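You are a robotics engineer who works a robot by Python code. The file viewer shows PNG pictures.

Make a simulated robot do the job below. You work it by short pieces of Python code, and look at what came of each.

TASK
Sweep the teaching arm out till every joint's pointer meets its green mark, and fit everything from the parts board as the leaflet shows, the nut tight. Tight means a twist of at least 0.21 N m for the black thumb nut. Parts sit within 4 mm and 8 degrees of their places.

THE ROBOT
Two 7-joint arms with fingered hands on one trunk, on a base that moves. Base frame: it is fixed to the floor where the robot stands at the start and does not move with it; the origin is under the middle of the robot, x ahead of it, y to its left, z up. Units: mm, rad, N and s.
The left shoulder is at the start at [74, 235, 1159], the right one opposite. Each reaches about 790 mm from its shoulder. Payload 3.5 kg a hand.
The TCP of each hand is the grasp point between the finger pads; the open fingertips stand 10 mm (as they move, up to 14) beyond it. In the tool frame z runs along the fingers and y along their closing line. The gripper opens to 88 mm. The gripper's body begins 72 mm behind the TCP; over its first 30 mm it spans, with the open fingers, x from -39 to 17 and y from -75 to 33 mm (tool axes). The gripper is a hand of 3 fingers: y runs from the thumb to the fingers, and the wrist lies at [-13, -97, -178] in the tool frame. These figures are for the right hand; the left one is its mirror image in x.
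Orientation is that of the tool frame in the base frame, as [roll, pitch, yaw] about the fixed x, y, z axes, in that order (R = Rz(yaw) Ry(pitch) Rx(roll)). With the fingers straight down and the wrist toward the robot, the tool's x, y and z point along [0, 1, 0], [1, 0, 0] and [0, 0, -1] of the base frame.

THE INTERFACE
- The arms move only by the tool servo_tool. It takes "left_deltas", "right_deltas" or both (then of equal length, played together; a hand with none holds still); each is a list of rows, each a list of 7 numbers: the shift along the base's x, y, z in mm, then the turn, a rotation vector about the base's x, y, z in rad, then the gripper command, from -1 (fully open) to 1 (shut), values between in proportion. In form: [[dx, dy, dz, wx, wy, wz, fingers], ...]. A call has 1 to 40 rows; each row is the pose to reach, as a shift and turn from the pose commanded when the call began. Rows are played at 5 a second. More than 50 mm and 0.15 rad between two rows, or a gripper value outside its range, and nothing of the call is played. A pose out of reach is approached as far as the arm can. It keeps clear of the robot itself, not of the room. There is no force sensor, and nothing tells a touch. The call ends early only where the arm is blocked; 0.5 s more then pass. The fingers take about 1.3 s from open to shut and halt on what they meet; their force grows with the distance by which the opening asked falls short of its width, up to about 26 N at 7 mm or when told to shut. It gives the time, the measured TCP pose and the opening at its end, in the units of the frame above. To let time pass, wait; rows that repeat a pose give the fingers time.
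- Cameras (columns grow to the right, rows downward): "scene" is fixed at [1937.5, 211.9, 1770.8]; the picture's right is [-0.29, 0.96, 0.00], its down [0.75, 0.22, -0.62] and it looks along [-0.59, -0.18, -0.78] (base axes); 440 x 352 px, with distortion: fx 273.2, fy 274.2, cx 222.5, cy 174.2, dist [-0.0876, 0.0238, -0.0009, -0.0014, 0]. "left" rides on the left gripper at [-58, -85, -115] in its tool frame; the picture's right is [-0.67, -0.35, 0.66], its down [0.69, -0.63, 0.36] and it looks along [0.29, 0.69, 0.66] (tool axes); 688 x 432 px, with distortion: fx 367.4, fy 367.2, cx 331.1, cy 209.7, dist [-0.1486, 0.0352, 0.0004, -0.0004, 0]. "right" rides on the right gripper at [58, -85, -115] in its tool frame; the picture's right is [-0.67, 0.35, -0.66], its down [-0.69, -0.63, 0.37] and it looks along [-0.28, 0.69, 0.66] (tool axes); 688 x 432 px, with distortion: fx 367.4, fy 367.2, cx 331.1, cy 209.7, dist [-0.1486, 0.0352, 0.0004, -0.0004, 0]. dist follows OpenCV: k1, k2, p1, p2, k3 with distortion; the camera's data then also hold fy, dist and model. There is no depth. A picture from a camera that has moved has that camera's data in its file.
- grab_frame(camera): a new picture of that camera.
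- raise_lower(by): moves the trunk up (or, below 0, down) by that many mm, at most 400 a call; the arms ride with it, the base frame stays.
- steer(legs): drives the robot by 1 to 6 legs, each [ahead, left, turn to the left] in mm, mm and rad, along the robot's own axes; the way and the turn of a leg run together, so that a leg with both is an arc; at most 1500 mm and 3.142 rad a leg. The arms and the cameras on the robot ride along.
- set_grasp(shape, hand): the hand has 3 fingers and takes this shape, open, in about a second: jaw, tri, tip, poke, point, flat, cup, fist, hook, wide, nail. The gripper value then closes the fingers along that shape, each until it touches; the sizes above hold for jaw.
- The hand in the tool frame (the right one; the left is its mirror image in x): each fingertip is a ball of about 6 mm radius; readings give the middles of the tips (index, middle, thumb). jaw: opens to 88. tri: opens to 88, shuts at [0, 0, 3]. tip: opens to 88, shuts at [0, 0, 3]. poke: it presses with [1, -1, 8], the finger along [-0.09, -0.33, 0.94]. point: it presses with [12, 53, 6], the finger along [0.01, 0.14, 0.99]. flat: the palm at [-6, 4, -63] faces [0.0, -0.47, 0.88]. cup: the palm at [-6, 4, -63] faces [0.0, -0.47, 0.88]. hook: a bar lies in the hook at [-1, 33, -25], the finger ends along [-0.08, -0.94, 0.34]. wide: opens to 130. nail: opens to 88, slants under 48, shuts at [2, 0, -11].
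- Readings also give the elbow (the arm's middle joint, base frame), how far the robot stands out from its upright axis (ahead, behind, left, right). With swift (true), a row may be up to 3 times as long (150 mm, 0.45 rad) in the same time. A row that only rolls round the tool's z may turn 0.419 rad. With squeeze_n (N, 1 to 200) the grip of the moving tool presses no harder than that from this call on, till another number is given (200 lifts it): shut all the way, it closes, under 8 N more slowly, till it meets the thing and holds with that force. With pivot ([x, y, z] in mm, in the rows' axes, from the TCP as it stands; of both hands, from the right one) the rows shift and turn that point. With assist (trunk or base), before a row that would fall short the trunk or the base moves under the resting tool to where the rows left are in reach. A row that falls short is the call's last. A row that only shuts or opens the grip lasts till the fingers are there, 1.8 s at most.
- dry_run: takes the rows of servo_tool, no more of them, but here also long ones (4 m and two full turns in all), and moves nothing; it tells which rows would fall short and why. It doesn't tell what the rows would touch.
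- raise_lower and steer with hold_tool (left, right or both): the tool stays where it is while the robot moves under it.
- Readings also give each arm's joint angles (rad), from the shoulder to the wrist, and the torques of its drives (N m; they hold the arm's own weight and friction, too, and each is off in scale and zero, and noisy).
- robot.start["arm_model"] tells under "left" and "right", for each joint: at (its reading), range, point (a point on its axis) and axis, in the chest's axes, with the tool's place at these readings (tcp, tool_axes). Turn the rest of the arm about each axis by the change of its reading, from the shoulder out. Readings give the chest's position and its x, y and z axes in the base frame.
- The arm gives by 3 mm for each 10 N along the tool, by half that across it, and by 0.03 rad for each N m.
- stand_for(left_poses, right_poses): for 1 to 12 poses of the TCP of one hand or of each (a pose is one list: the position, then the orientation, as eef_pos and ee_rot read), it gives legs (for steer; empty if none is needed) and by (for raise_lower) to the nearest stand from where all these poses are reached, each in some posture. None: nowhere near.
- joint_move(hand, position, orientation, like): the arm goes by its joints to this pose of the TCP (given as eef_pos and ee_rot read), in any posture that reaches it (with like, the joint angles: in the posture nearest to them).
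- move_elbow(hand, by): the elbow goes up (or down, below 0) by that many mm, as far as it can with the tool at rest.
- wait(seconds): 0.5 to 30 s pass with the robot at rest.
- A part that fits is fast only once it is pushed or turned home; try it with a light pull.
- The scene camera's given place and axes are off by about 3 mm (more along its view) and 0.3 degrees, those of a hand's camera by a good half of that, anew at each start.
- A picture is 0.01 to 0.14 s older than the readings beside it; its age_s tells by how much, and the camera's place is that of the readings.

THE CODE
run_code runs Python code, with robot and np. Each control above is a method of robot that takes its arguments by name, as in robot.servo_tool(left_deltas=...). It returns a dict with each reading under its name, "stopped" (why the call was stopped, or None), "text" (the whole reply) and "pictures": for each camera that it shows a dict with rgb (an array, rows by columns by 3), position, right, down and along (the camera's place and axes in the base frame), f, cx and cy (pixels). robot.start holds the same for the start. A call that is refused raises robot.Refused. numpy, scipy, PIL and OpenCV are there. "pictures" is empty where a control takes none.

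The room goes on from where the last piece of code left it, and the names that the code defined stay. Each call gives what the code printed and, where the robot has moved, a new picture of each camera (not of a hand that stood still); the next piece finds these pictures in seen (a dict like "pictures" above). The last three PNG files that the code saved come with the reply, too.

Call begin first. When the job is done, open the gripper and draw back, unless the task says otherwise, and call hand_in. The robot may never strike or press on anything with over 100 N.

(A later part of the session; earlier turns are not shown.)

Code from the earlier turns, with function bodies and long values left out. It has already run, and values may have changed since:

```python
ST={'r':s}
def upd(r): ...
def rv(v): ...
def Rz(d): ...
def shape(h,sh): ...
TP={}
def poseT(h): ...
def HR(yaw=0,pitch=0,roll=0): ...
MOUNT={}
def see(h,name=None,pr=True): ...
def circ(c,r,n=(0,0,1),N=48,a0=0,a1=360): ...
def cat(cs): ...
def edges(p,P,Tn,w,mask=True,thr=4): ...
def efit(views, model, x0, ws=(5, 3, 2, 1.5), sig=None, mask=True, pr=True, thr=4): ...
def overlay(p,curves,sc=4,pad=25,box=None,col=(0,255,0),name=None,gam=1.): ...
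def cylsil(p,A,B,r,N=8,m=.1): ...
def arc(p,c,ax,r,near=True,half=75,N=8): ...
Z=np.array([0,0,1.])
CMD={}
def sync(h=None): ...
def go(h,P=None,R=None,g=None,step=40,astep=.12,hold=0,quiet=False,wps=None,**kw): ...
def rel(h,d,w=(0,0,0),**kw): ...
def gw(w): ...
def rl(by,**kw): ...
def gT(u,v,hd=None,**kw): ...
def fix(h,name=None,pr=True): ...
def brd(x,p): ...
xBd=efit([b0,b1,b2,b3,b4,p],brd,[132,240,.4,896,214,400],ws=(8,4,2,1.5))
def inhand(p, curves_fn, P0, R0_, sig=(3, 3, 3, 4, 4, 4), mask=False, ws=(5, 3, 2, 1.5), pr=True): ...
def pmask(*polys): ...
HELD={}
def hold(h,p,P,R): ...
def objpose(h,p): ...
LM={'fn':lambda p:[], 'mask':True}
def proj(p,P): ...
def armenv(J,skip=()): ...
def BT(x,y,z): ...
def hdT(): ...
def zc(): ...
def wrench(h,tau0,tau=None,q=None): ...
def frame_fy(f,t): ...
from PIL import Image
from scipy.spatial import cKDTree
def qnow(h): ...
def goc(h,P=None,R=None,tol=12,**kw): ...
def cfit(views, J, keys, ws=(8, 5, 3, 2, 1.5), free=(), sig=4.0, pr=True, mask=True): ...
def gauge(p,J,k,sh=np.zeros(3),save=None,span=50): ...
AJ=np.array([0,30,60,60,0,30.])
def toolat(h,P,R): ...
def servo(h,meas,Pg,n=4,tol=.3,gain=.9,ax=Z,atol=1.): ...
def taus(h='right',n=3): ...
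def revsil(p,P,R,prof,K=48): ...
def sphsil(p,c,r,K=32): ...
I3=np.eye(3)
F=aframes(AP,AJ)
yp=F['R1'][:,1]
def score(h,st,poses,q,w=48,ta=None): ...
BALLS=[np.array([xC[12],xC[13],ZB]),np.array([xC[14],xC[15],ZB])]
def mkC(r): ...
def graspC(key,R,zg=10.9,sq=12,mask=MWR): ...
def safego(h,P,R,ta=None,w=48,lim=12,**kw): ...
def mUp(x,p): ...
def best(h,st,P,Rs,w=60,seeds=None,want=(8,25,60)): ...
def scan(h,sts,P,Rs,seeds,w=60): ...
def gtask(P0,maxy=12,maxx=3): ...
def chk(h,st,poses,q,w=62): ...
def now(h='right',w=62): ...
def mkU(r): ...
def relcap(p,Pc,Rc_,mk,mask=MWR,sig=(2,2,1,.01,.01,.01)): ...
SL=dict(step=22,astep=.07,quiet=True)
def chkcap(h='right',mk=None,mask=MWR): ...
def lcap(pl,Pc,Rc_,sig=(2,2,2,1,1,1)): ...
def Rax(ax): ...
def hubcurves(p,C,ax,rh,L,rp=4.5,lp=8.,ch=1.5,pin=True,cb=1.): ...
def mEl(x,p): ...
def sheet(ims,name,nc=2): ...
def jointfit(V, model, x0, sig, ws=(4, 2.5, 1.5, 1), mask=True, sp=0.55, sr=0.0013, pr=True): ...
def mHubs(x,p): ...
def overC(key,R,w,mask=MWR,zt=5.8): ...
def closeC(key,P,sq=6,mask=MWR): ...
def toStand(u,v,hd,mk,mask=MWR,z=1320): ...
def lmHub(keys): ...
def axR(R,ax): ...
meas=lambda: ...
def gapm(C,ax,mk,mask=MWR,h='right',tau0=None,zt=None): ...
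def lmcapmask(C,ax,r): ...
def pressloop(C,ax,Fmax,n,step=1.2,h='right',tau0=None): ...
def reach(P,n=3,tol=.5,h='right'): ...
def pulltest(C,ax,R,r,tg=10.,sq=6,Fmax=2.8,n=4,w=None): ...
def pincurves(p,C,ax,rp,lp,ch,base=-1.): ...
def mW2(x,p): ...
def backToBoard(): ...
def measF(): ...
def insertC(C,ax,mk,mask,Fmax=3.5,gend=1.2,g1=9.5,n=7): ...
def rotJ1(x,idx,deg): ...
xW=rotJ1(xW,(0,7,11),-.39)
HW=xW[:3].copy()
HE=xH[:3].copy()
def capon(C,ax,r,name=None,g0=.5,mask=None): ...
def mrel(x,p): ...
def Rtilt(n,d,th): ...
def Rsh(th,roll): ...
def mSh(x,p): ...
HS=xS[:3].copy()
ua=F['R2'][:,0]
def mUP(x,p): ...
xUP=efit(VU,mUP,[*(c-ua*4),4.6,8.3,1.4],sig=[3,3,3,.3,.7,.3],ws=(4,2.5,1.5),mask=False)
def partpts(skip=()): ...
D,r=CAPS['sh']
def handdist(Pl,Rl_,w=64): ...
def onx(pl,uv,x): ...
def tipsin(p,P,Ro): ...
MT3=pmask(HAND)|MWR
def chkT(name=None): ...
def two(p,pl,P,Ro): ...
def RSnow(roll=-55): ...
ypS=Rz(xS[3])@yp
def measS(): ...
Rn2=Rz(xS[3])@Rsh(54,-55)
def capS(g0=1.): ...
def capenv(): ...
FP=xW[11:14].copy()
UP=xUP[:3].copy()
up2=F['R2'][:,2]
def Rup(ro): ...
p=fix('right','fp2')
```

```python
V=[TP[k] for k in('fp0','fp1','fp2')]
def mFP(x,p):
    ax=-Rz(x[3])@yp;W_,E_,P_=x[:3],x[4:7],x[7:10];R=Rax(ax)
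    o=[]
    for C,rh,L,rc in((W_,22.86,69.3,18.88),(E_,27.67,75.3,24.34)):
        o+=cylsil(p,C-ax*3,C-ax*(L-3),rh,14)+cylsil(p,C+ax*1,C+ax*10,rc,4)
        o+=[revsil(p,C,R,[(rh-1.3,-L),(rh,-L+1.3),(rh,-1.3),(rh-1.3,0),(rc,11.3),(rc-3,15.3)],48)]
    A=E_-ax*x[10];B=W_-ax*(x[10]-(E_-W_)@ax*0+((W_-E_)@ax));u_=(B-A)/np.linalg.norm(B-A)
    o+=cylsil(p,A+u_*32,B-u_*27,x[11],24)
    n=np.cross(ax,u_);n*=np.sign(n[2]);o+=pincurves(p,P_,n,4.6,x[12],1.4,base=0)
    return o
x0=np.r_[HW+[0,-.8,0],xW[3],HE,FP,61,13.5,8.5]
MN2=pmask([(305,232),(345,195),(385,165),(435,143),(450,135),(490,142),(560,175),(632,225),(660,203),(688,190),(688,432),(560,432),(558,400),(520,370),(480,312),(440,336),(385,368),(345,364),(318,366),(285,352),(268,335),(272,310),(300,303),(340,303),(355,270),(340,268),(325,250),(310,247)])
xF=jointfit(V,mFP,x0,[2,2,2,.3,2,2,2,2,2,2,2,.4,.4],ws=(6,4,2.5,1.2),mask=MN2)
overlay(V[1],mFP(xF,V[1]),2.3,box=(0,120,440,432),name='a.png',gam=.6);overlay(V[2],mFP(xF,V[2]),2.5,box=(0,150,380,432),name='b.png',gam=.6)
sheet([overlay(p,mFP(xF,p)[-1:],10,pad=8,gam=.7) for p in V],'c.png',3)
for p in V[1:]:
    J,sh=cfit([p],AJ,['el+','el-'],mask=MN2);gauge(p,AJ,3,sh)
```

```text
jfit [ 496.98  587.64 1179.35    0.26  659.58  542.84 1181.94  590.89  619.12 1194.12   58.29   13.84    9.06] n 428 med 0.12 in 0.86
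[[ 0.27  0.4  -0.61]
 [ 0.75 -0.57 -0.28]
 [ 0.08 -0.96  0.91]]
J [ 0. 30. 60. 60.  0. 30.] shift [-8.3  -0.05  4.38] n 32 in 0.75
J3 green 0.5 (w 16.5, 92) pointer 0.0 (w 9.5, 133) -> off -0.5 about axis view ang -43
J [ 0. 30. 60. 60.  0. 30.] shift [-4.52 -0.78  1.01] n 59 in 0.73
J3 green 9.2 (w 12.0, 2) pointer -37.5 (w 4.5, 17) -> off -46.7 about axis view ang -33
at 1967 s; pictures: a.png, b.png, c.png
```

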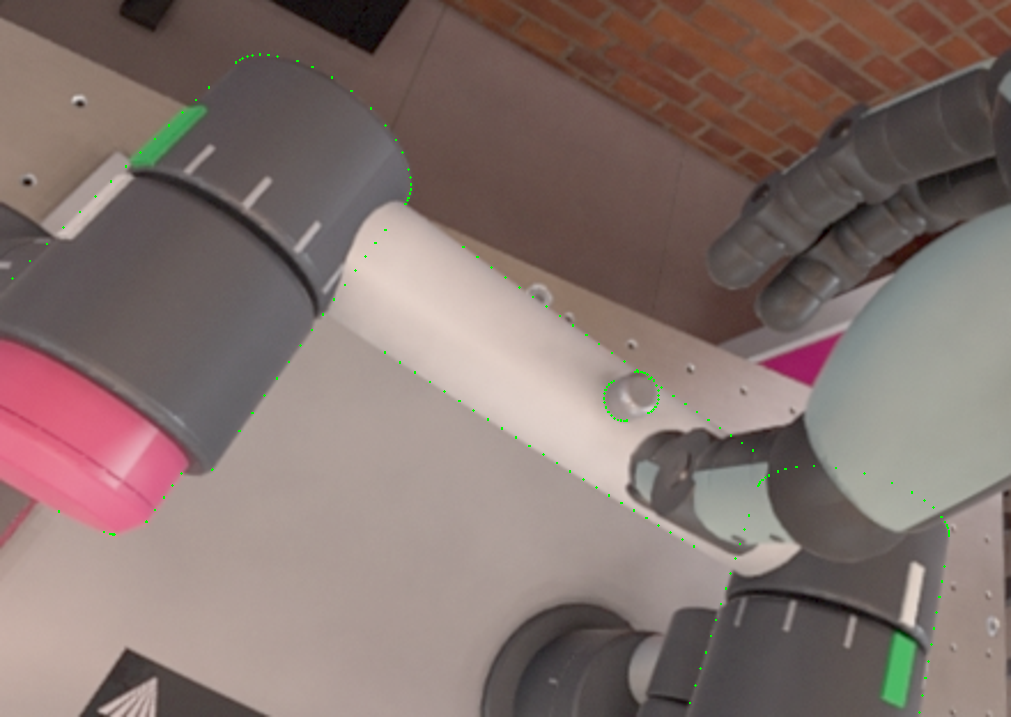

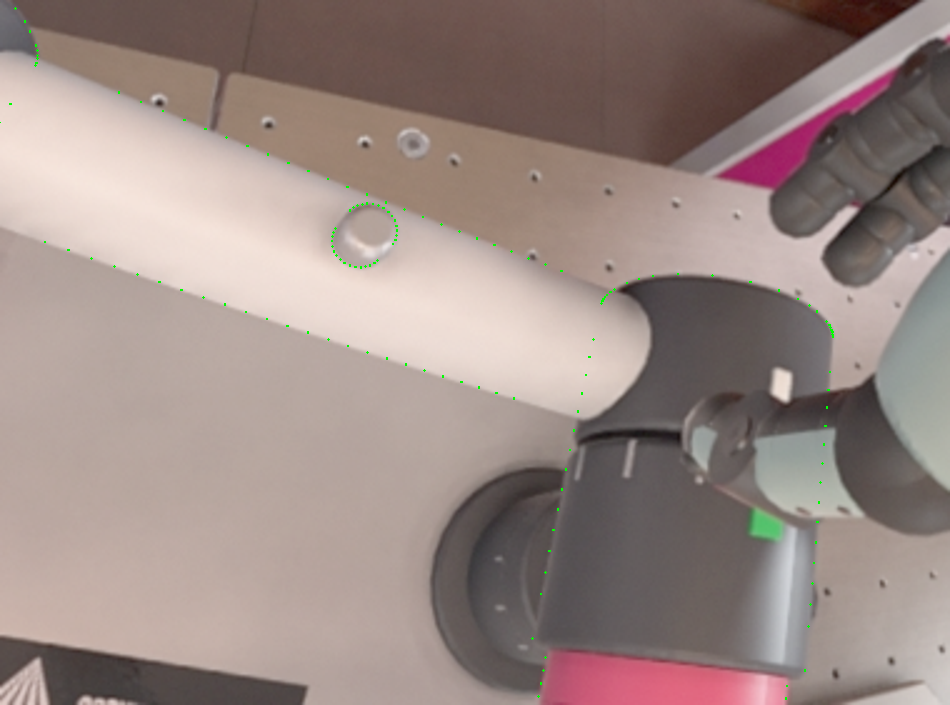

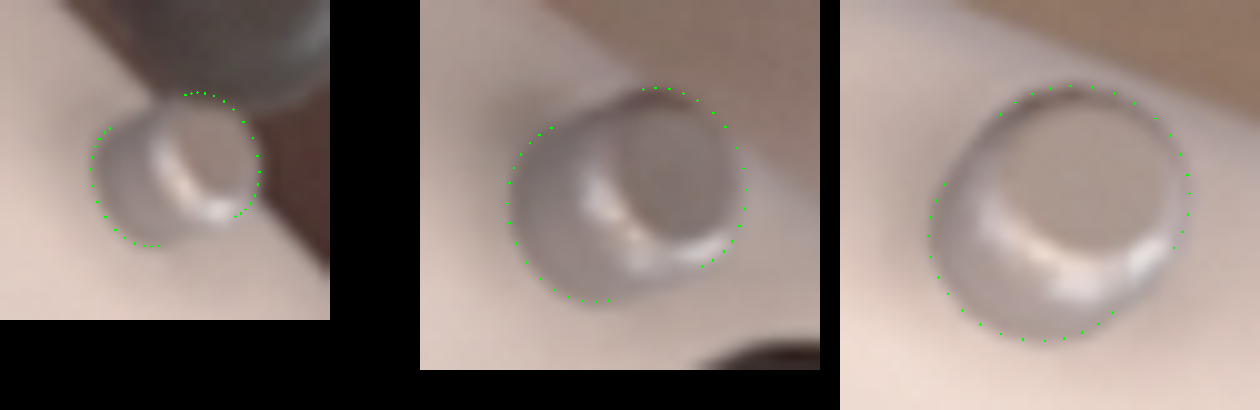

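```python
FP=xF[7:10].copy()
safego('right',FP+[-90,-120,90],HR(85),w=32,quiet=True);safego('right',[330,250,1320.],HR(130),w=32,quiet=True);print(qnow('right'))
goc('right',BT(450,-240,zc()-40),HR(hdT()),quiet=True);print(qnow('right'))
gT(600,-420,165);gT(130,-420,90);gT(130,-335,90);rl(1260-zc());sync();print(qnow('right'))
def mkB(P0,R0_):
    def f(P,R,p):
        n=R[:,2];return [sphsil(p,P+n*23.46,10.37,48),arc(p,P,n,8.82,True,70,14)]+cylsil(p,P+n*.5,P+n*8,8.82,5)
    return f
LM['fn']=lambda p:brd(xBd,p);LM['mask']=True
B=BALLS[1];RB=HR(110)
safego('right',B+Z*130,RB,w=36,lim=25,g=gw(38),quiet=True);p=fix('right');goc('right',B+Z*50,RB,step=25,quiet=True);p=fix('right','bl0')
P,Ro=inhand(p,mkB(0,0),B,I3,sig=(2,2,.3,.01,.01,.01),mask=MN2);overlay(p,mkB(0,0)(P,Ro,p),6,box=(210,220,370,380),name='a.png',gam=.6);print(p['tips'])
```

```text
path [  0.   190.69 268.26  33.67  92.75   0.14]
path [  0.44 146.29 271.85 114.19 168.32   0.02]
[ 0.65  2.3  -0.72  2.15  1.84 -1.26  1.68]
[ 1.13  1.23 -0.56  2.1   1.92 -2.06  1.69]
base [1082.6, -911.3, 2.529] None t 1976.4
  T [ 597.29 -416.5 ] 165.4
base [634.3, -748.2, 1.276] None t 1982.4
  T [ 120.26 -420.73] 93.6
base [675.6, -671.9, 1.205] None t 1984.5
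  T [ 132.22 -334.8 ] 89.5
chest [ 130.85 -350.26 1262.2 ] 2.3 [-335.0, 119.0] [510.0, 264.0, 530.0, 552.0] None [-105.81  116.52 1344.  ] [ 372.66  106.34 1225.6 ]
[ 1.41  1.44 -0.91  2.16  1.9  -1.74  1.62]
path [  0.   119.34 260.85 453.54 463.87   0.23]
loc n 7 124 tcp [ 205.27   79.41 1025.55] d [-1.15 -0.29  0.92] [ 0.08 -0.09 -0.21]
loc n 3 105 tcp [209.06  81.99 945.8 ] d [-1.73  0.68  0.77] [-0.11 -0.05 -0.08]
fit [ 0.01  0.07 -0.21  0.    0.   -0.  ] n 63 med 0.10 in 0.98
[[6.9, 25.4, 3.9], [-7.1, 24.4, 3.1], [0.0, -25.1, 1.7]]
at 1990 s; pictures: scene, right, left, a.png
```

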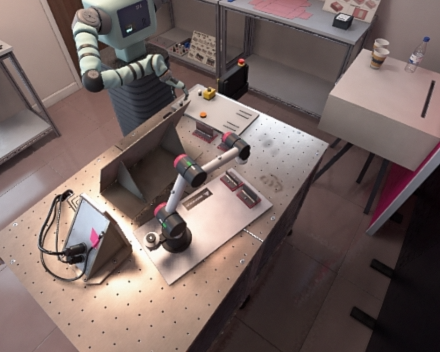

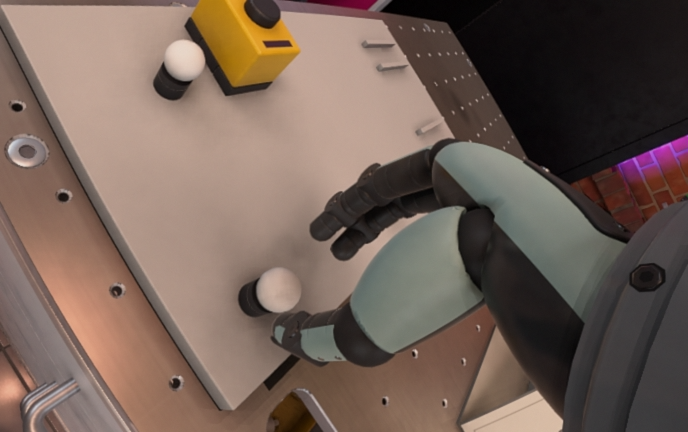

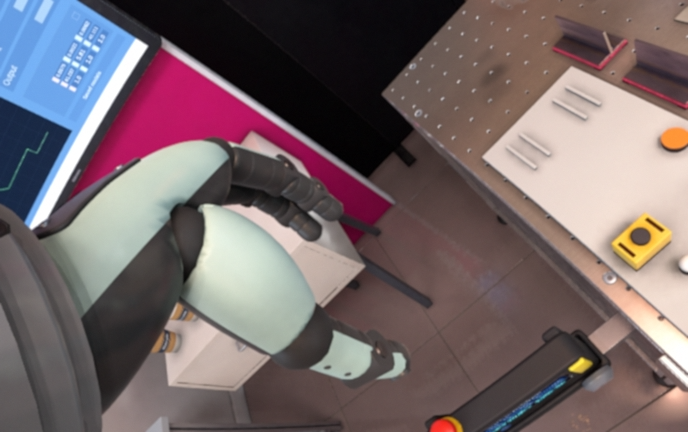

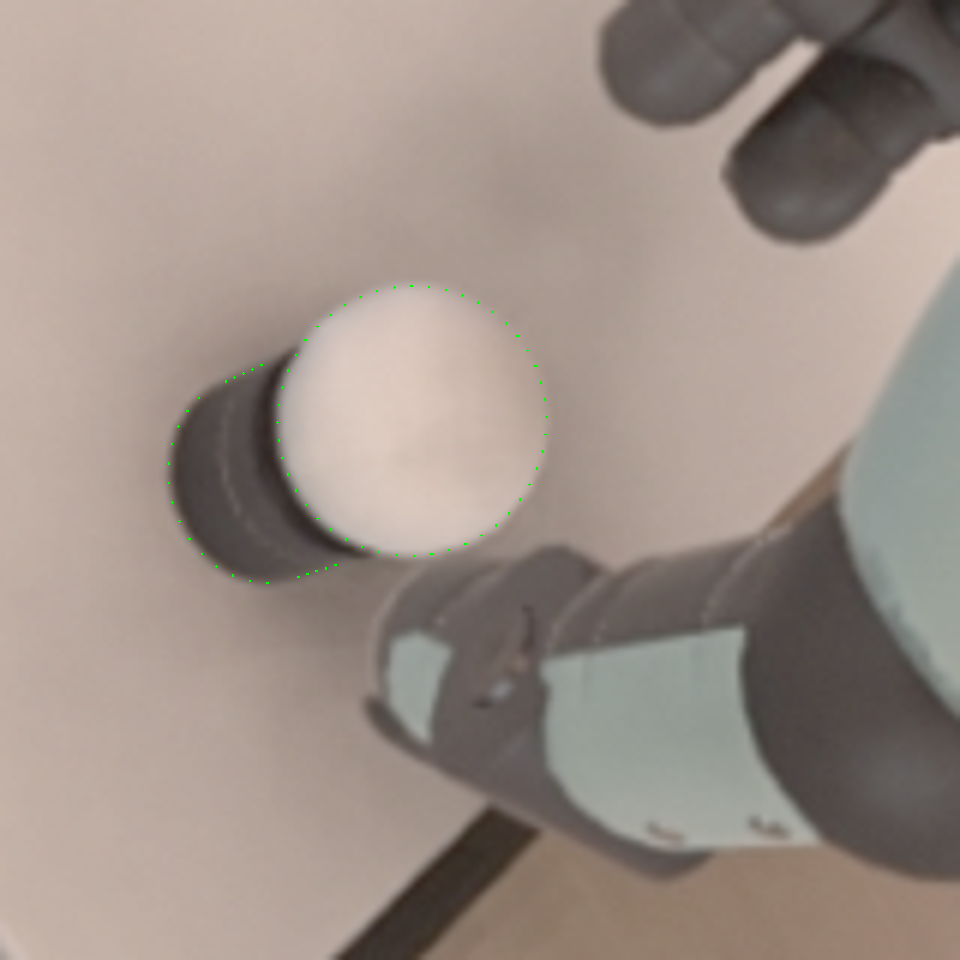

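```python
def relB(p,P,Ro,sig,mask=None):
    P,Ro=inhand(p,mkB(0,0),P,Ro,sig=sig,mask=MN2 if mask is None else mask,ws=(5,3,2,1.2),pr=False);Pt,Rt=p['ttrue'];l=(np.array(p['tips'])@Rt.T+Pt-P)@Ro
    print('ball in tool',Rt.T@(P-Pt),Rt.T@Ro[:,2],'tips r',np.hypot(l[:,0],l[:,1]),'h',l[:,2]);return P,Ro
def overB(B,RB,zt=12.3):
    goc('right',B+Z*(zt+7),RB,step=10,quiet=True,g=gw(34))
    for i in range(4):
        p=fix('right',pr=False);P,_=relB(p,B,I3,(2,2,.3,.01,.01,.01));e=P+Z*zt-RB[:,1]*(-.5)-p['ttrue'][0]
        if i==3 or (i and np.abs(e).max()<.6): break
        rel('right',e,step=4,hold=1,quiet=True)
    return P
MBL=pmask([(312,250),(322,232),(345,205),(385,170),(435,143),(450,135),(490,142),(560,175),(632,225),(660,203),(688,190),(688,432),(560,432),(558,400),(520,370),(480,305),(440,330),(385,358),(345,350),(318,350),(290,335),(278,315),(286,290),(310,285),(340,288),(355,262),(335,272),(318,268)])
def closeB(P,sq=5):
    go('right',g=1,squeeze_n=sq);rel('right',(0,0,10),step=5,quiet=True);p=see('right',pr=False);P,Ro=relB(p,P+Z*10,I3,(2,2,2,6,6,.01),MBL);hold('right',p,P,Ro);print(p['tips'])
    im=overlay(p,mkB(0,0)(P,Ro,p),7,box=(250,210,390,360),gam=.6);im.save('a.png');return p
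P=overB(P,RB);p=closeB(P)
```

```text
ball in tool [ 0.74 -0.89 19.69] [ 0.  0. -1.] tips r [23.88 25.19 22.83] h [15.8  17.3  17.57]
ball in tool [-0.99 -0.54 11.78] [ 0. -0. -1.] tips r [24.07 24.4  23.18] h [7.88 9.38 9.68]
ball in tool [ 0.15 -1.   11.39] [ 0. -0. -1.] tips r [24.16 25.14 22.7 ] h [7.5  8.97 9.3 ]
ball in tool [ 0.1   0.81 12.62] [ 0.  0. -1.] tips r [22.43 23.39 24.52] h [ 8.73 10.22 10.51]
r t 1994.6 [207.61  78.05 906.1 ] err [ 0.24 -1.66 -1.63] [ 0.1 -0.  -0.1] w 8.9 q [ 0.89  0.77 -1.27  2.02  0.81 -1.4   1.59]
ball in tool [-0.92 -0.36 12.69] [-0.05 -0.04 -1.  ] tips r [12.85 12.32 13.94] h [ 9.29  9.27 10.16]
[[8.7, 7.2, 2.6], [-6.9, 10.3, 3.3], [0.1, -14.6, 3.0]]
at 1996 s; pictures: scene, right, a.png
```

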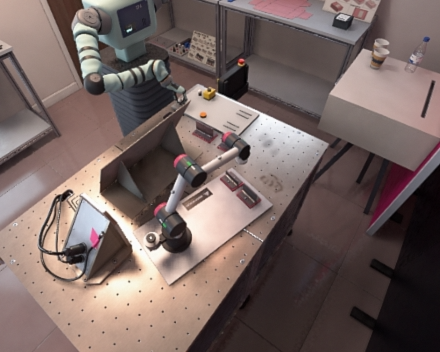

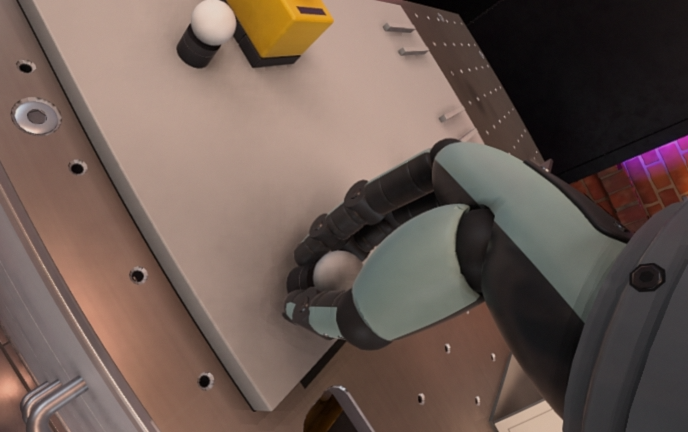

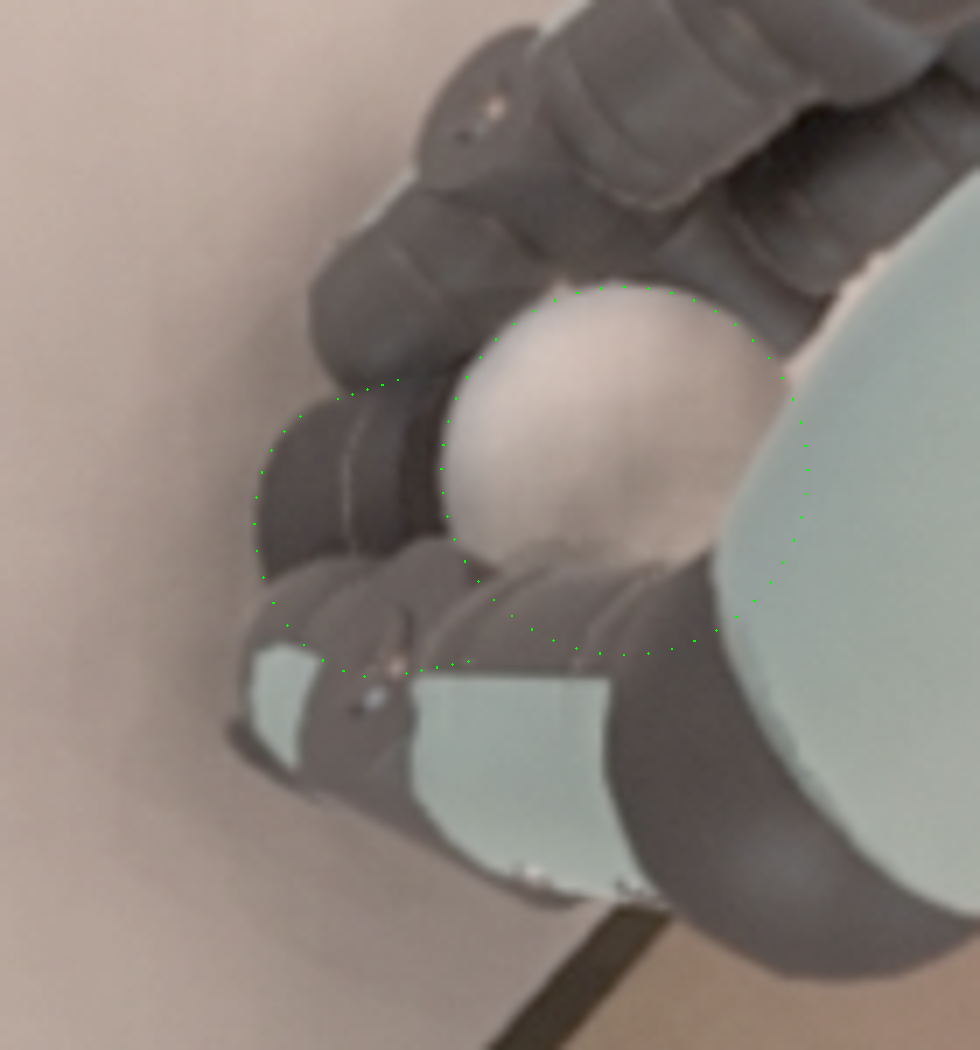

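```python
def chkB(name=None,zs=.4):
    p=see('right',name,pr=False);P0,R0_=objpose('right',p);Rt=p['ttrue'][1];f=mkB(0,0)
    m=lambda x,p:f(P0+Rt@x[:3],rv(Rt@np.radians([x[3],x[4],0]))@R0_,p)
    x=efit([p],m,np.zeros(5),sig=[1.5,1.5,zs*.3,4,4],mask=MBL,ws=(4,2.5,1.5,1),pr=False);P,Ro=P0+Rt@x[:3],rv(Rt@np.radians([x[3],x[4],0]))@R0_
    hold('right',p,P,Ro);p['curves']=f(P,Ro,p);w=ST['r']['right_grip_width'];print('  ball in hand',HELD['right'][0],HELD['right'][1][:,2],w)
    if w<2: raise RuntimeError('empty')
    return p,P,Ro
for i in range(2): upd(robot.wait(seconds=7));p,P,Ro=chkB()
overlay(p,p['curves'],7,box=(250,210,390,360),gam=.6,name='a.png')
```

```text
ball in hand [-0.93 -0.16 12.69] [-0.02 -0.04 -1.  ] 9.3
  ball in hand [-1.08  0.24 12.69] [-0.02 -0.03 -1.  ] 9.1
at 2010 s; pictures: scene, a.png
```

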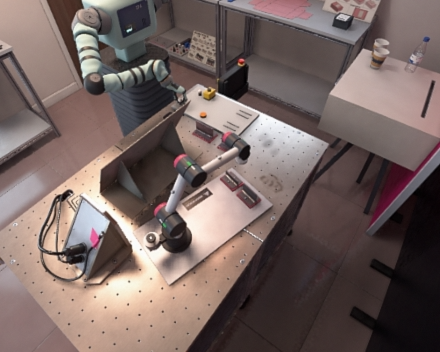

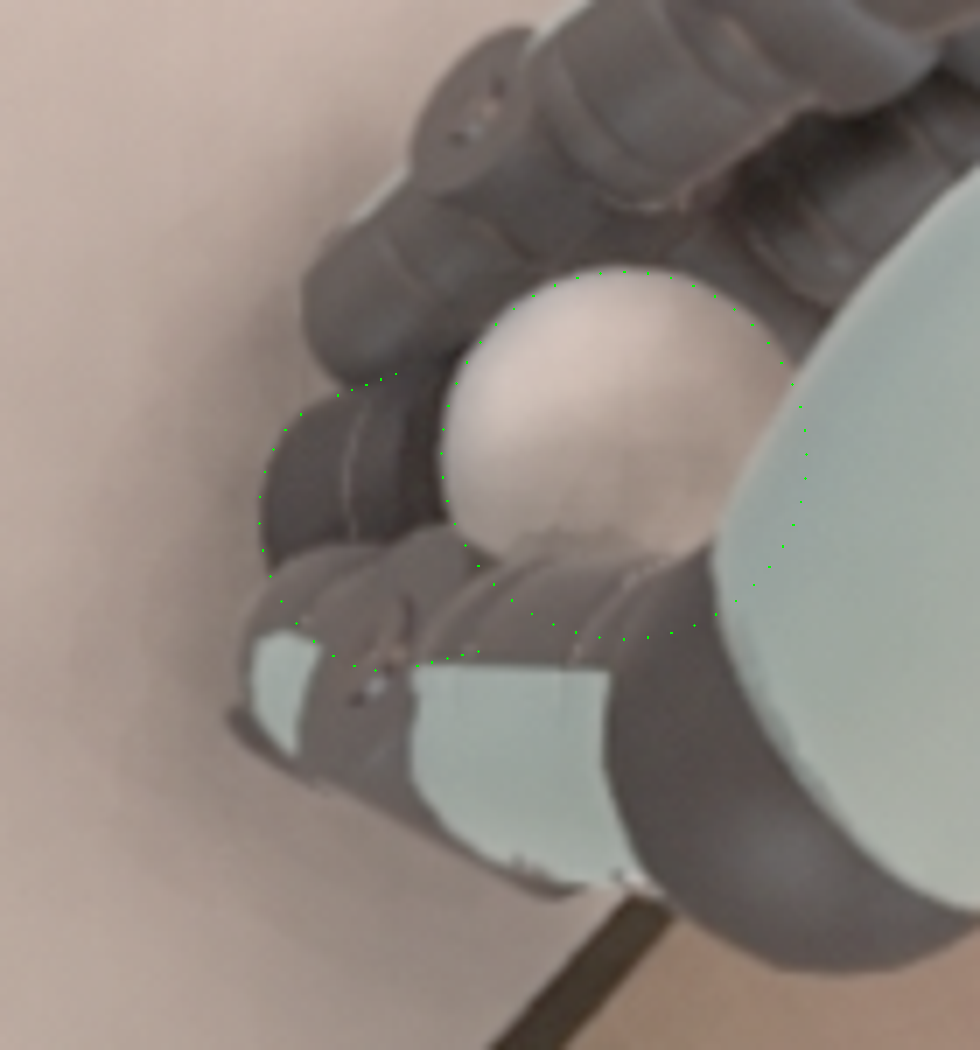

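```python
LM['fn']=lambda p:[]
goc('right',CMD['right'][0]+[0,20,170],step=30,quiet=True);rl(1380-zc());sync();goc('right',BT(450,-270,zc()-60),HR(hdT()-15),step=30,astep=.09,quiet=True);chkB();print(qnow('right'))
gT(300,-430,135);gT(660,-350,170);gT(660,-260,180);chkB();print(poseT('right')[0],qnow('right'))
safego('right',[368,428,1285.],HR(100),w=20,step=30,astep=.09,quiet=True);safego('right',FP+[-50,-50,75],HR(80),w=20,step=30,astep=.09,quiet=True);print(qnow('right'))
LM['fn']=lambda p:mFP(xF,p);LM['mask']=MN2|pmask([(275,255),(330,230),(360,300),(280,300)])
p,P,Ro=chkB();CMD['right']=p['ttrue']
Pt,Rt=toolat('right',FP+Z*38,axR(HR(70),Z));safego('right',Pt,Rt,w=20,**SL);p,P,Ro=chkB('fb0');print(P-FP,Ro[:,2])
overlay(p,p['curves']+LM['fn'](p),5,box=(200,200,400,380),gam=.6,name='a.png')
```

```text
chest [ 129.77 -362.51 1379.3 ] 0.1 [-455.0, 0.0] [511.0, 264.0, 528.0, 459.0] None [-106.43  117.89 1460.4 ] [ 207.95   98.57 1204.6 ]
  ball in hand [-2.5   0.62 12.68] [ 0.03  0.   -1.  ] 9.2
[ 1.47  1.44 -1.13  2.11  1.8  -1.74  1.83]
base [793.5, -822.6, 1.988] None t 2019.9
  T [ 295.43 -434.66] 134.4
base [1171.1, -872.4, 2.618] None t 2024.5
  T [ 666.56 -349.07] 170.5
base [1199.1, -787.7, 2.778] None t 2026.9
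  T [ 663.12 -259.93] 179.7
  ball in hand [-2.12  0.58 12.68] [ 0.    0.03 -1.  ] 9.5
[ 209.04   13.14 1320.1 ] [ 1.47  1.44 -1.13  2.11  1.8  -1.75  1.84]
path [  0.   139.82 265.86 184.72 217.8    0.33]
path [  0.   158.11 263.93  60.67 122.56   0.31]
[ 1.11  2.24 -1.69  1.29  1.84 -1.14  1.49]
  ball in hand [-2.42  1.25 12.68] [-0.02  0.04 -1.  ] 11.2
path [  0.   248.47 256.61  40.26  99.73   0.34]
  ball in hand [-2.63  1.26 12.68] [-0.01  0.04 -1.  ] 11.2
[-3.07  0.55 37.87] [-0.02 -0.    1.  ]
at 2034 s; pictures: scene, right, left, a.png
```

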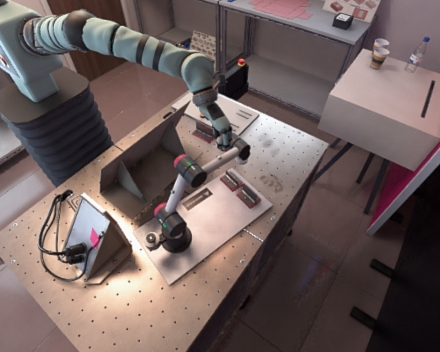

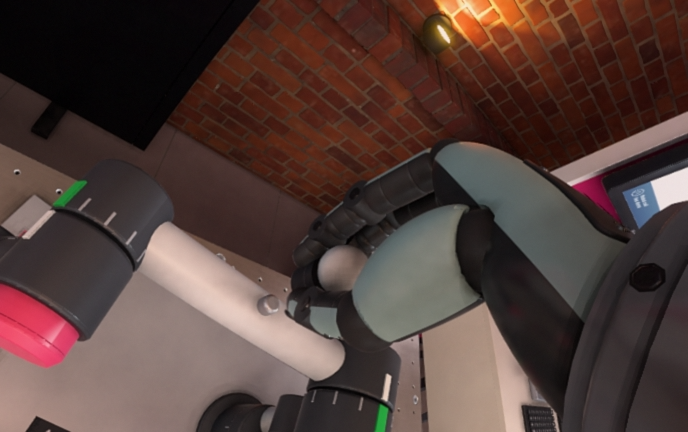

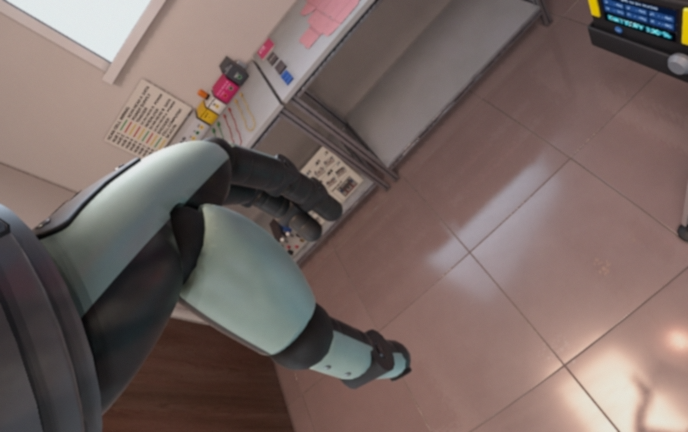

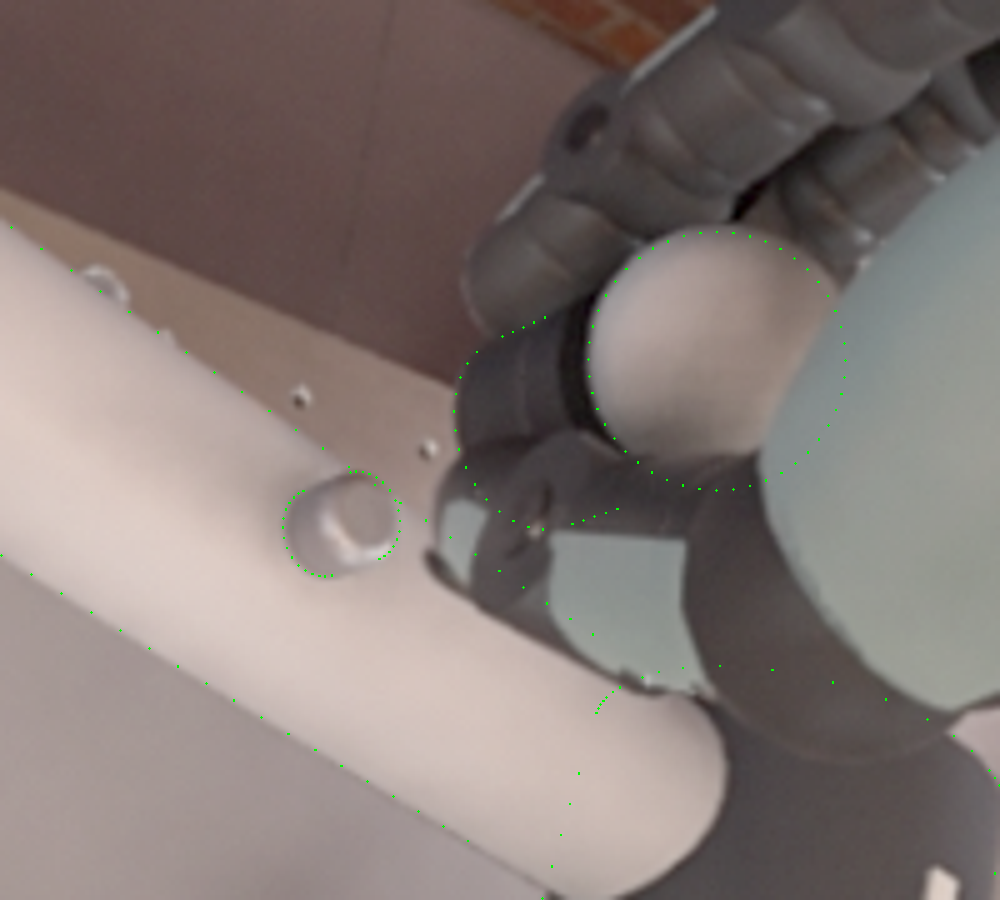

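```python
TIPS=[]
def circum():
    t=np.mean(TIPS[-6:],0);a,b,c=t[:,:2];A=2*np.array([a-c,b-c]);cc=np.linalg.solve(A,[a@a-c@c,b@b-c@c]);print('  tips',t.round(1).tolist(),'centre',cc,'r',np.linalg.norm(a-cc));return cc
def measB():
    p,P,Ro=chkB();TIPS.append(p['tips']);return p,P,Ro
TIPS.append(p['tips']);CMD['right']=p['ttrue'];Pt,Rt=toolat('right',FP+Z*18,axR(HR(70),Z));goc('right',Pt,Rt,step=8,hold=1,quiet=True)
p,P,Ro=servo('right',measB,FP+Z*13,n=3,ax=Z,tol=.4,atol=3);circum()
Pf,Rf=relB(p,P,Ro,(2,2,3,4,4,.01),MBL)
overlay(p,p['curves']+LM['fn'](p),7,box=(250,210,390,360),gam=.6,name='a.png')
```

```text
ball in hand [-2.37  1.35 12.68] [-0.    0.03 -1.  ] 10.4
   off [ 0.12 -0.67  4.39] tilt 0.7
  ball in hand [-2.35  1.15 12.68] [-0.    0.04 -1.  ] 10.4
   off [0.25 0.74 0.7 ] tilt 0.8
  ball in hand [-2.73  1.24 12.68] [-0.01  0.05 -1.  ] 10.7
   off [ 0.32 -0.35 -0.22] tilt 1.1
  tips [[8.6, 6.6, 3.0], [-7.2, 9.1, 2.9], [0.8, -12.8, 1.9]] centre [-0.66 -0.89] r 11.941949118371248
ball in tool [-2.91  1.54 13.16] [-0.01  0.05 -1.  ] tips r [12.59  8.14 15.1 ] h [10.09 10.7  10.44]
at 2037 s; pictures: scene, right, a.png
```

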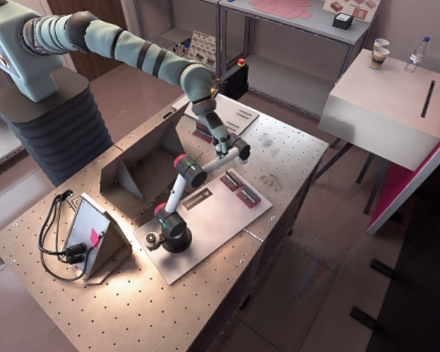

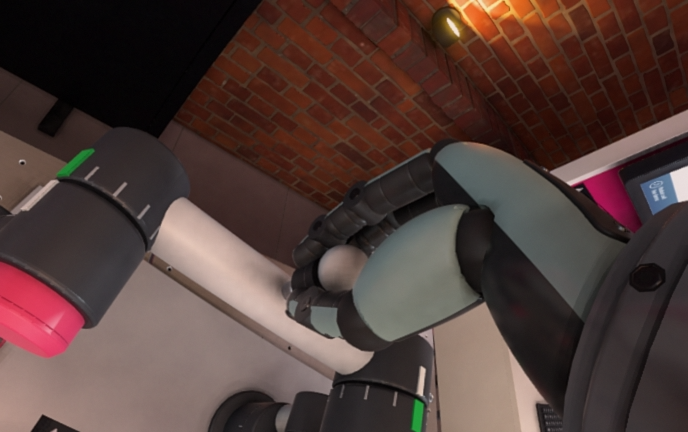

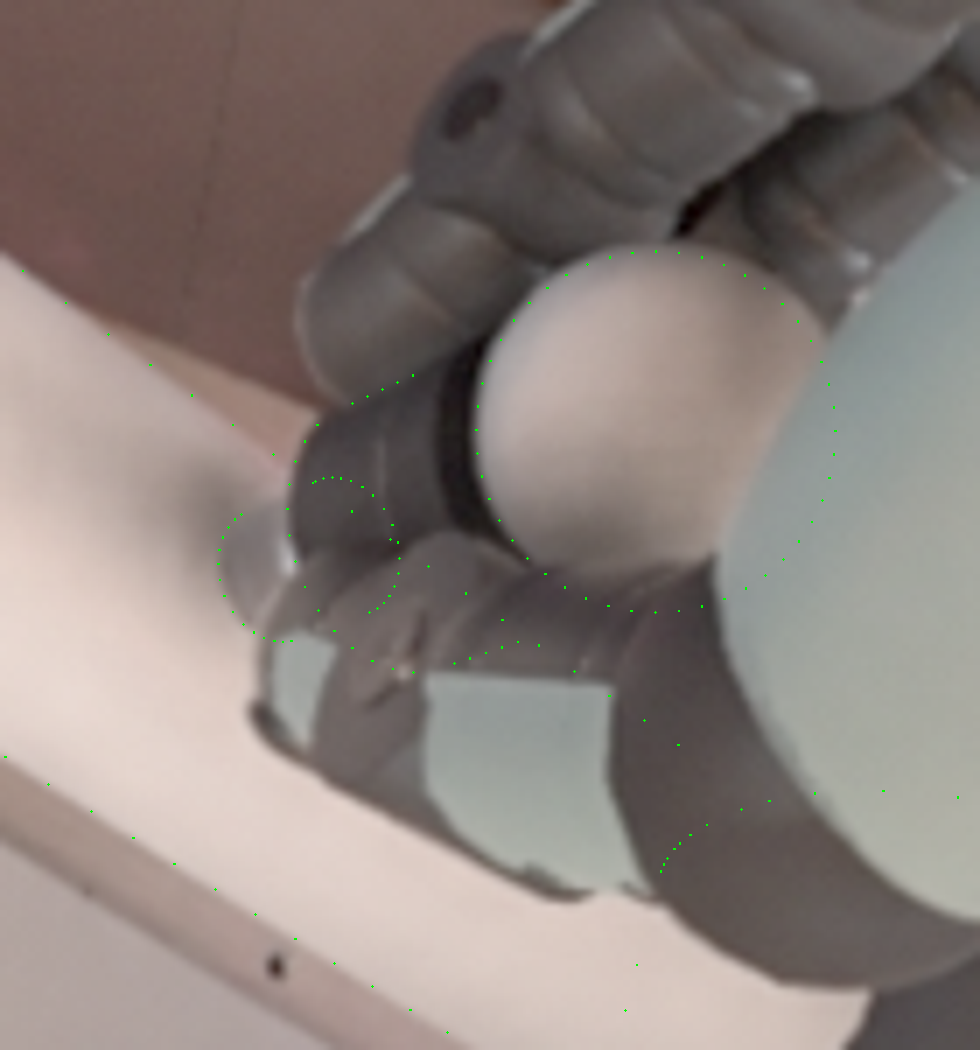

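```python
def setdepth(cc):
    t,Ro=HELD['right'];dr=t-MOUNT['right'][0];s=((cc-t[:2])@dr[:2])/(dr[:2]@dr[:2]);HELD['right']=(t+s*dr,Ro);print('  depth fixed',HELD['right'][0])
setdepth(circum())
p,P,Ro=servo('right',measB,FP+Z*11.5,n=3,ax=Z,tol=.4,atol=3);setdepth(circum());tau0=taus('right',2)[0]
def insertB(C,ax,p,n=7,Fmax=3,gend=1.5):
    for i in range(n):
        dd=objpose('right',p)[0]-C;lat=dd-ax*(dd@ax)
        rel('right',-ax*2-(lat*.7 if dd@ax>8 else 0),step=1.2,hold=1,quiet=True);p,P,Ro=measB();Fv=wrench('right',tau0,taus('right',1)[0])[0];dd=P-C;print('    gap %.1f'%(dd@ax),(dd-ax*(dd@ax)).round(1),'F %.1f'%(Fv@-ax),Fv.round(1))
        if Fv@-ax>Fmax or dd@ax<gend: break
    return p
p=insertB(FP,Z,p)
overlay(p,p['curves']+LM['fn'](p),7,box=(250,210,390,360),gam=.6,name='a.png')
```

```text
tips [[8.6, 6.6, 3.0], [-7.2, 9.1, 2.9], [0.8, -12.8, 1.9]] centre [-0.66 -0.89] r 11.941949118371248
  depth fixed [-1.03 -1.15  9.21]
  ball in hand [-1.39 -1.04  9.21] [ 0.01  0.04 -1.  ] 10.7
   off [-1.79 -2.12  4.66] tilt 1.3
  ball in hand [-1.54 -1.05  9.21] [ 0.03  0.03 -1.  ] 9.9
   off [ 0.14 -0.88  0.49] tilt 2.7
  ball in hand [-1.54 -0.93  9.21] [ 0.03  0.03 -1.  ] 9.9
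   off [-0.63  0.33  0.07] tilt 0.1
  ball in hand [-1.42 -1.09  9.22] [ 0.04  0.03 -1.  ] 9.9
   off [-0.08  0.36 -0.85] tilt 0.2
  tips [[8.8, 7.0, 3.6], [-7.2, 9.1, 2.9], [0.0, -13.0, 2.2]] centre [-0.32 -0.87] r 12.11598601258793
  depth fixed [-1.15 -1.47  8.67]
  ball in hand [-1.23 -1.36  8.67] [ 0.04  0.02 -1.  ] 9.9
    gap 9.2 [-0.4  0.2  0. ] F -0.6 [0.2 0.4 0.6]
  ball in hand [-1.26 -1.34  8.67] [ 0.04  0.02 -1.  ] 9.9
    gap 7.4 [ 0.4 -0.   0. ] F -0.2 [0.2 0.4 0.2]
  ball in hand [-1.24 -1.54  8.68] [ 0.01  0.02 -1.  ] 9.7
    gap 6.4 [1.3 0.1 0. ] F 0.6 [ 0.7  0.8 -0.6]
  ball in hand [-1.5  -1.8   8.68] [-0.01  0.03 -1.  ] 10.1
    gap 4.0 [ 1.  -0.3  0. ] F 1.2 [-0.1  1.5 -1.2]
  ball in hand [-1.31 -1.74  8.68] [-0.02  0.04 -1.  ] 10.1
    gap 1.2 [ 0.4 -0.6  0. ] F -0.1 [ 0.9 -1.9  0.1]
at 2046 s; pictures: scene, right, a.png
```

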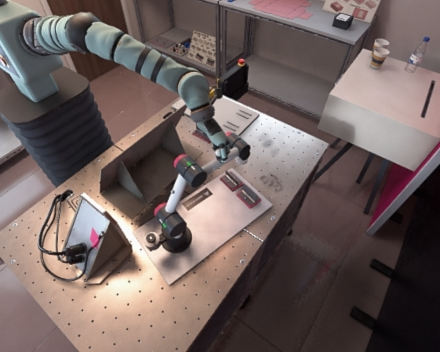

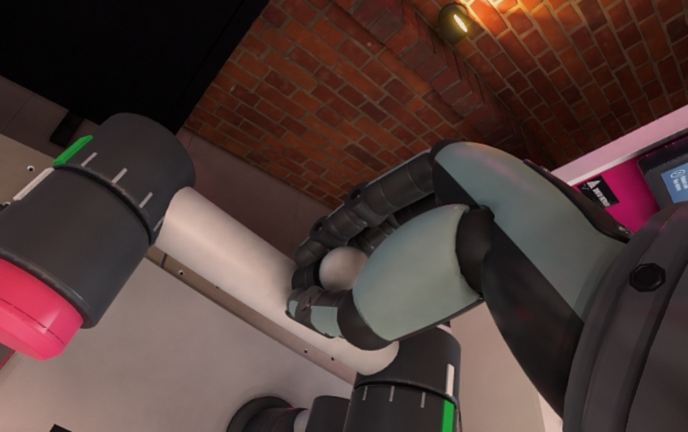

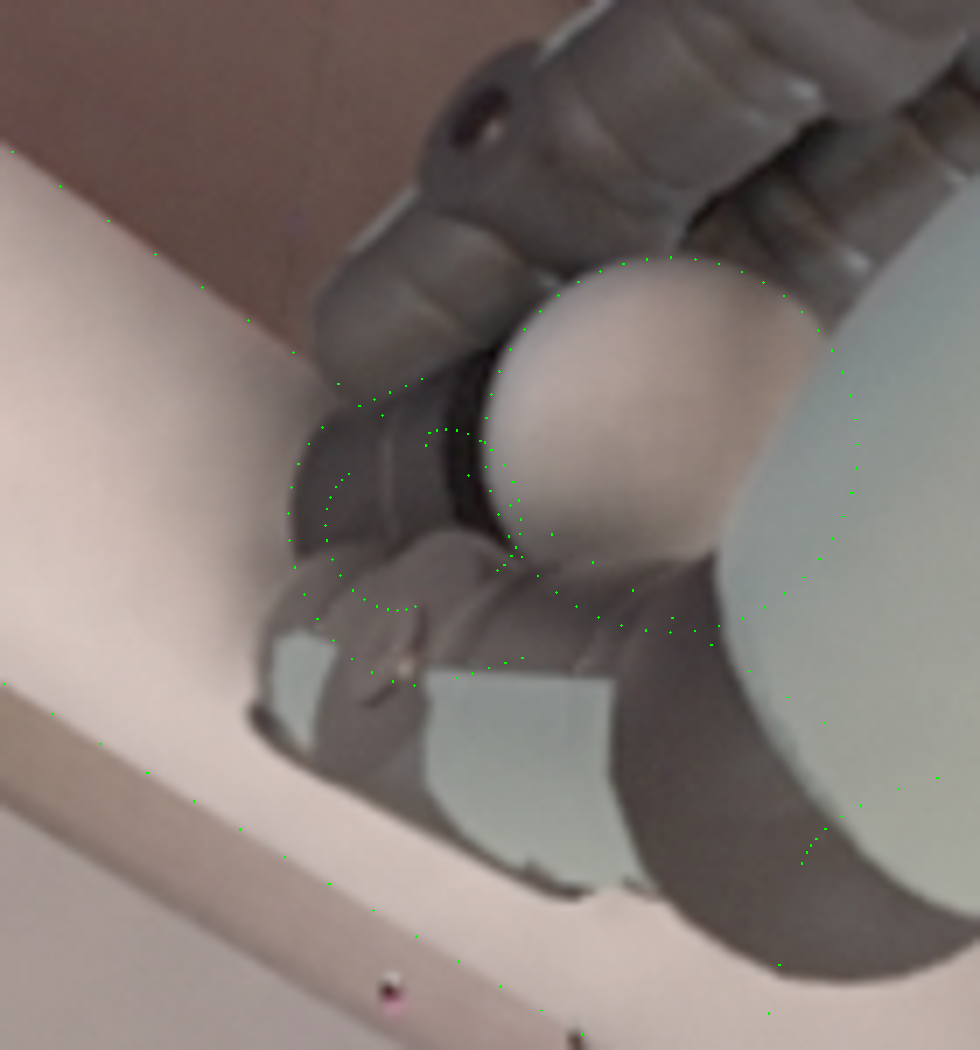

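```python
go('right',g=gw(34),hold=1,quiet=True);rel('right',(0,0,42),step=8,quiet=True)
def ballon(C,ax,name=None,mask=None):
    mask=MN2 if mask is None else mask
    p=see('right',name,pr=False);R0_=Rax(ax);f=mkB(0,0)
    x=efit([p],lambda x,p:f(C+ax*x[0],R0_,p),[.5],sig=[3],mask=mask,ws=(5,2.5,1.5,1),pr=False)
    P,R=inhand(p,f,C+ax*x[0],R0_,mask=mask,ws=(3,1.5,1),sig=(.5,.5,.7,4,4,4),pr=False);d=P-C;p['curves']=f(P,R,p)
    print('ball on axis gap %.1f | free gap %.1f lat %s tilt %.1f | tool gap %.1f'%(x[0],d@ax,(d-ax*(d@ax)).round(1),np.degrees(np.arccos(np.clip(R[:,2]@ax,-1,1))),(p['ttrue'][0]-C)@ax));return p,x[0]
LM['fn']=lambda p:mFP(xF,p)[:-1];LM['mask']=MN2|pmask([(240,255),(330,230),(360,330),(240,330)])
p,g_=ballon(FP,Z);overlay(p,p['curves']+LM['fn'](p),7,box=(210,230,350,370),gam=.6,name='a.png')
go('right',g=gw(1),hold=2,quiet=True,squeeze_n=12);print(ST['r']['right_fingertips'])
```

```text
ball on axis gap 0.7 | free gap 0.8 lat [ 0.2 -0.   0. ] tilt 2.7 | tool gap 52.1
[[7.0, -1.2, 2.6], [-8.5, 0.6, 3.4], [-1.2, -2.7, 1.7]]
at 2052 s; pictures: scene, right, a.png
```

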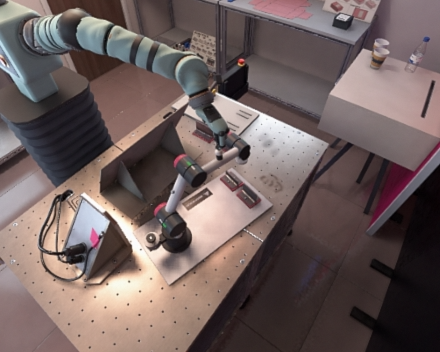

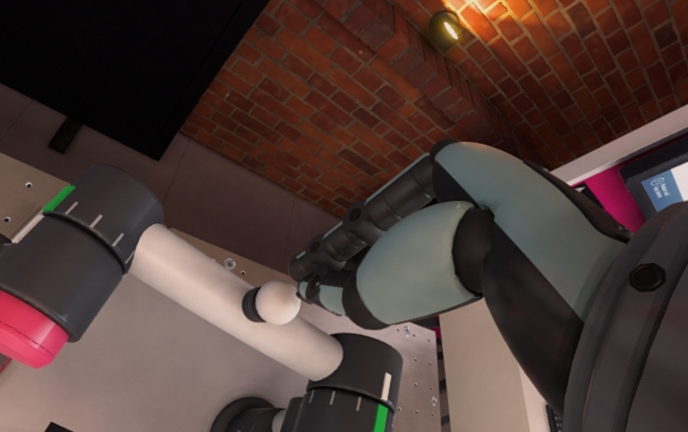

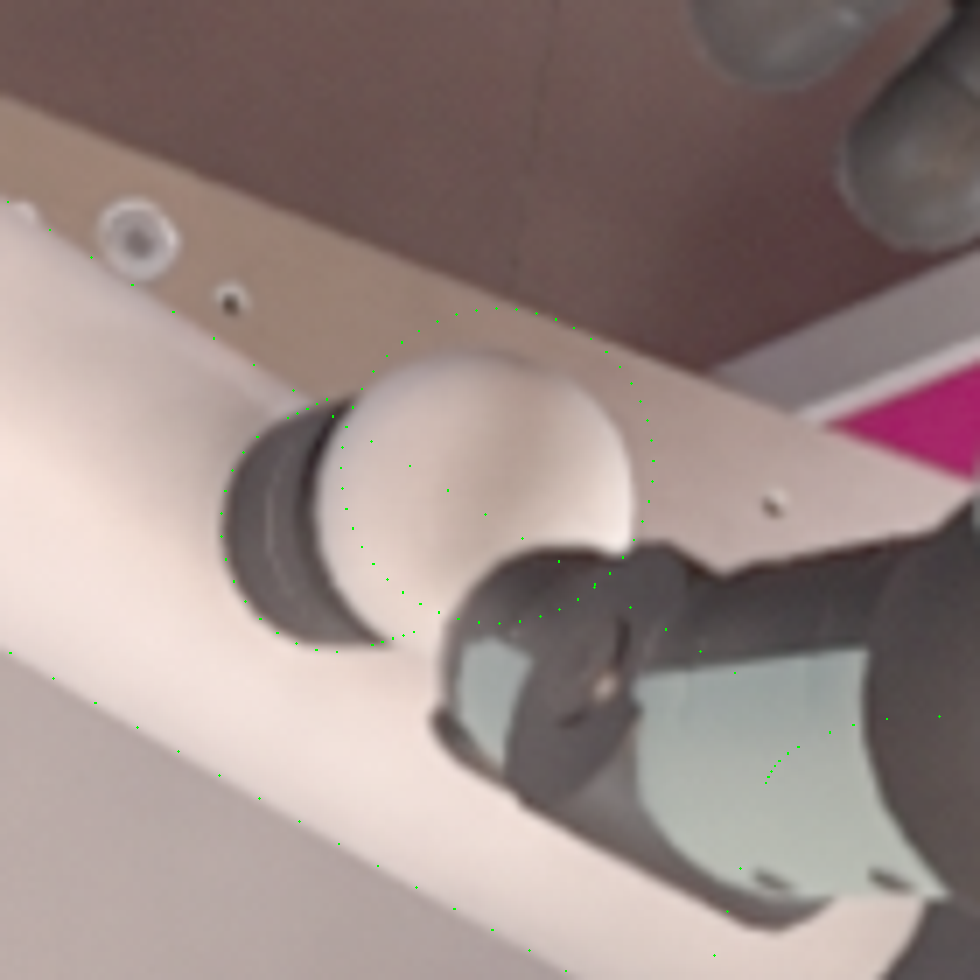

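```python
def ballon(C,ax,name=None,mask=None,p=None):
    mask=MN2 if mask is None else mask
    p=see('right',name,pr=False) if p is None else p;R0_=Rax(ax);f=mkB(0,0);best=None
    m=lambda x,p:f(C+R0_@x[:3],R0_@rv(np.radians([x[3],x[4],0])),p)
    for a,b in((0,0),(6,0),(-6,0),(0,6),(0,-6),(5,5),(-5,5),(5,-5),(-5,-5)):
        x=efit([p],m,[0,0,.7,a,b],sig=[.3,.3,.6,8,8],mask=mask,ws=(3,2,1.2),pr=False);Pp,Tn=cat(m(x,p));t,nn,ok=edges(p,Pp,Tn,1.,mask);e=np.abs(((proj(p,Pp)-t)*nn).sum(1));s=((e<.4)&ok).sum()
        if best is None or s>best[0]: best=(s,x)
    x=best[1];p['curves']=m(x,p);n=R0_@rv(np.radians([x[3],x[4],0]))[:,2]
    print('ball gap %.1f lat %s tilt %.1f axis %s inl %d | tool gap %.1f'%(x[2],x[:2].round(1),np.hypot(*x[3:]),n,best[0],(p['ttrue'][0]-C)@ax));return p,x,C+R0_@x[:3]+n*23.46
p,x,cb=ballon(FP,Z,p=p);overlay(p,p['curves'],7,box=(210,230,350,370),gam=.6,name='a.png');print(cb-FP)
```

```text
ball gap 0.8 lat [ 0.4 -0.4] tilt 11.6 axis [-0.07 -0.19  0.98] inl 48 | tool gap 52.1
[-1.17 -4.06 23.81]
at 2052 s; pictures: a.png
```

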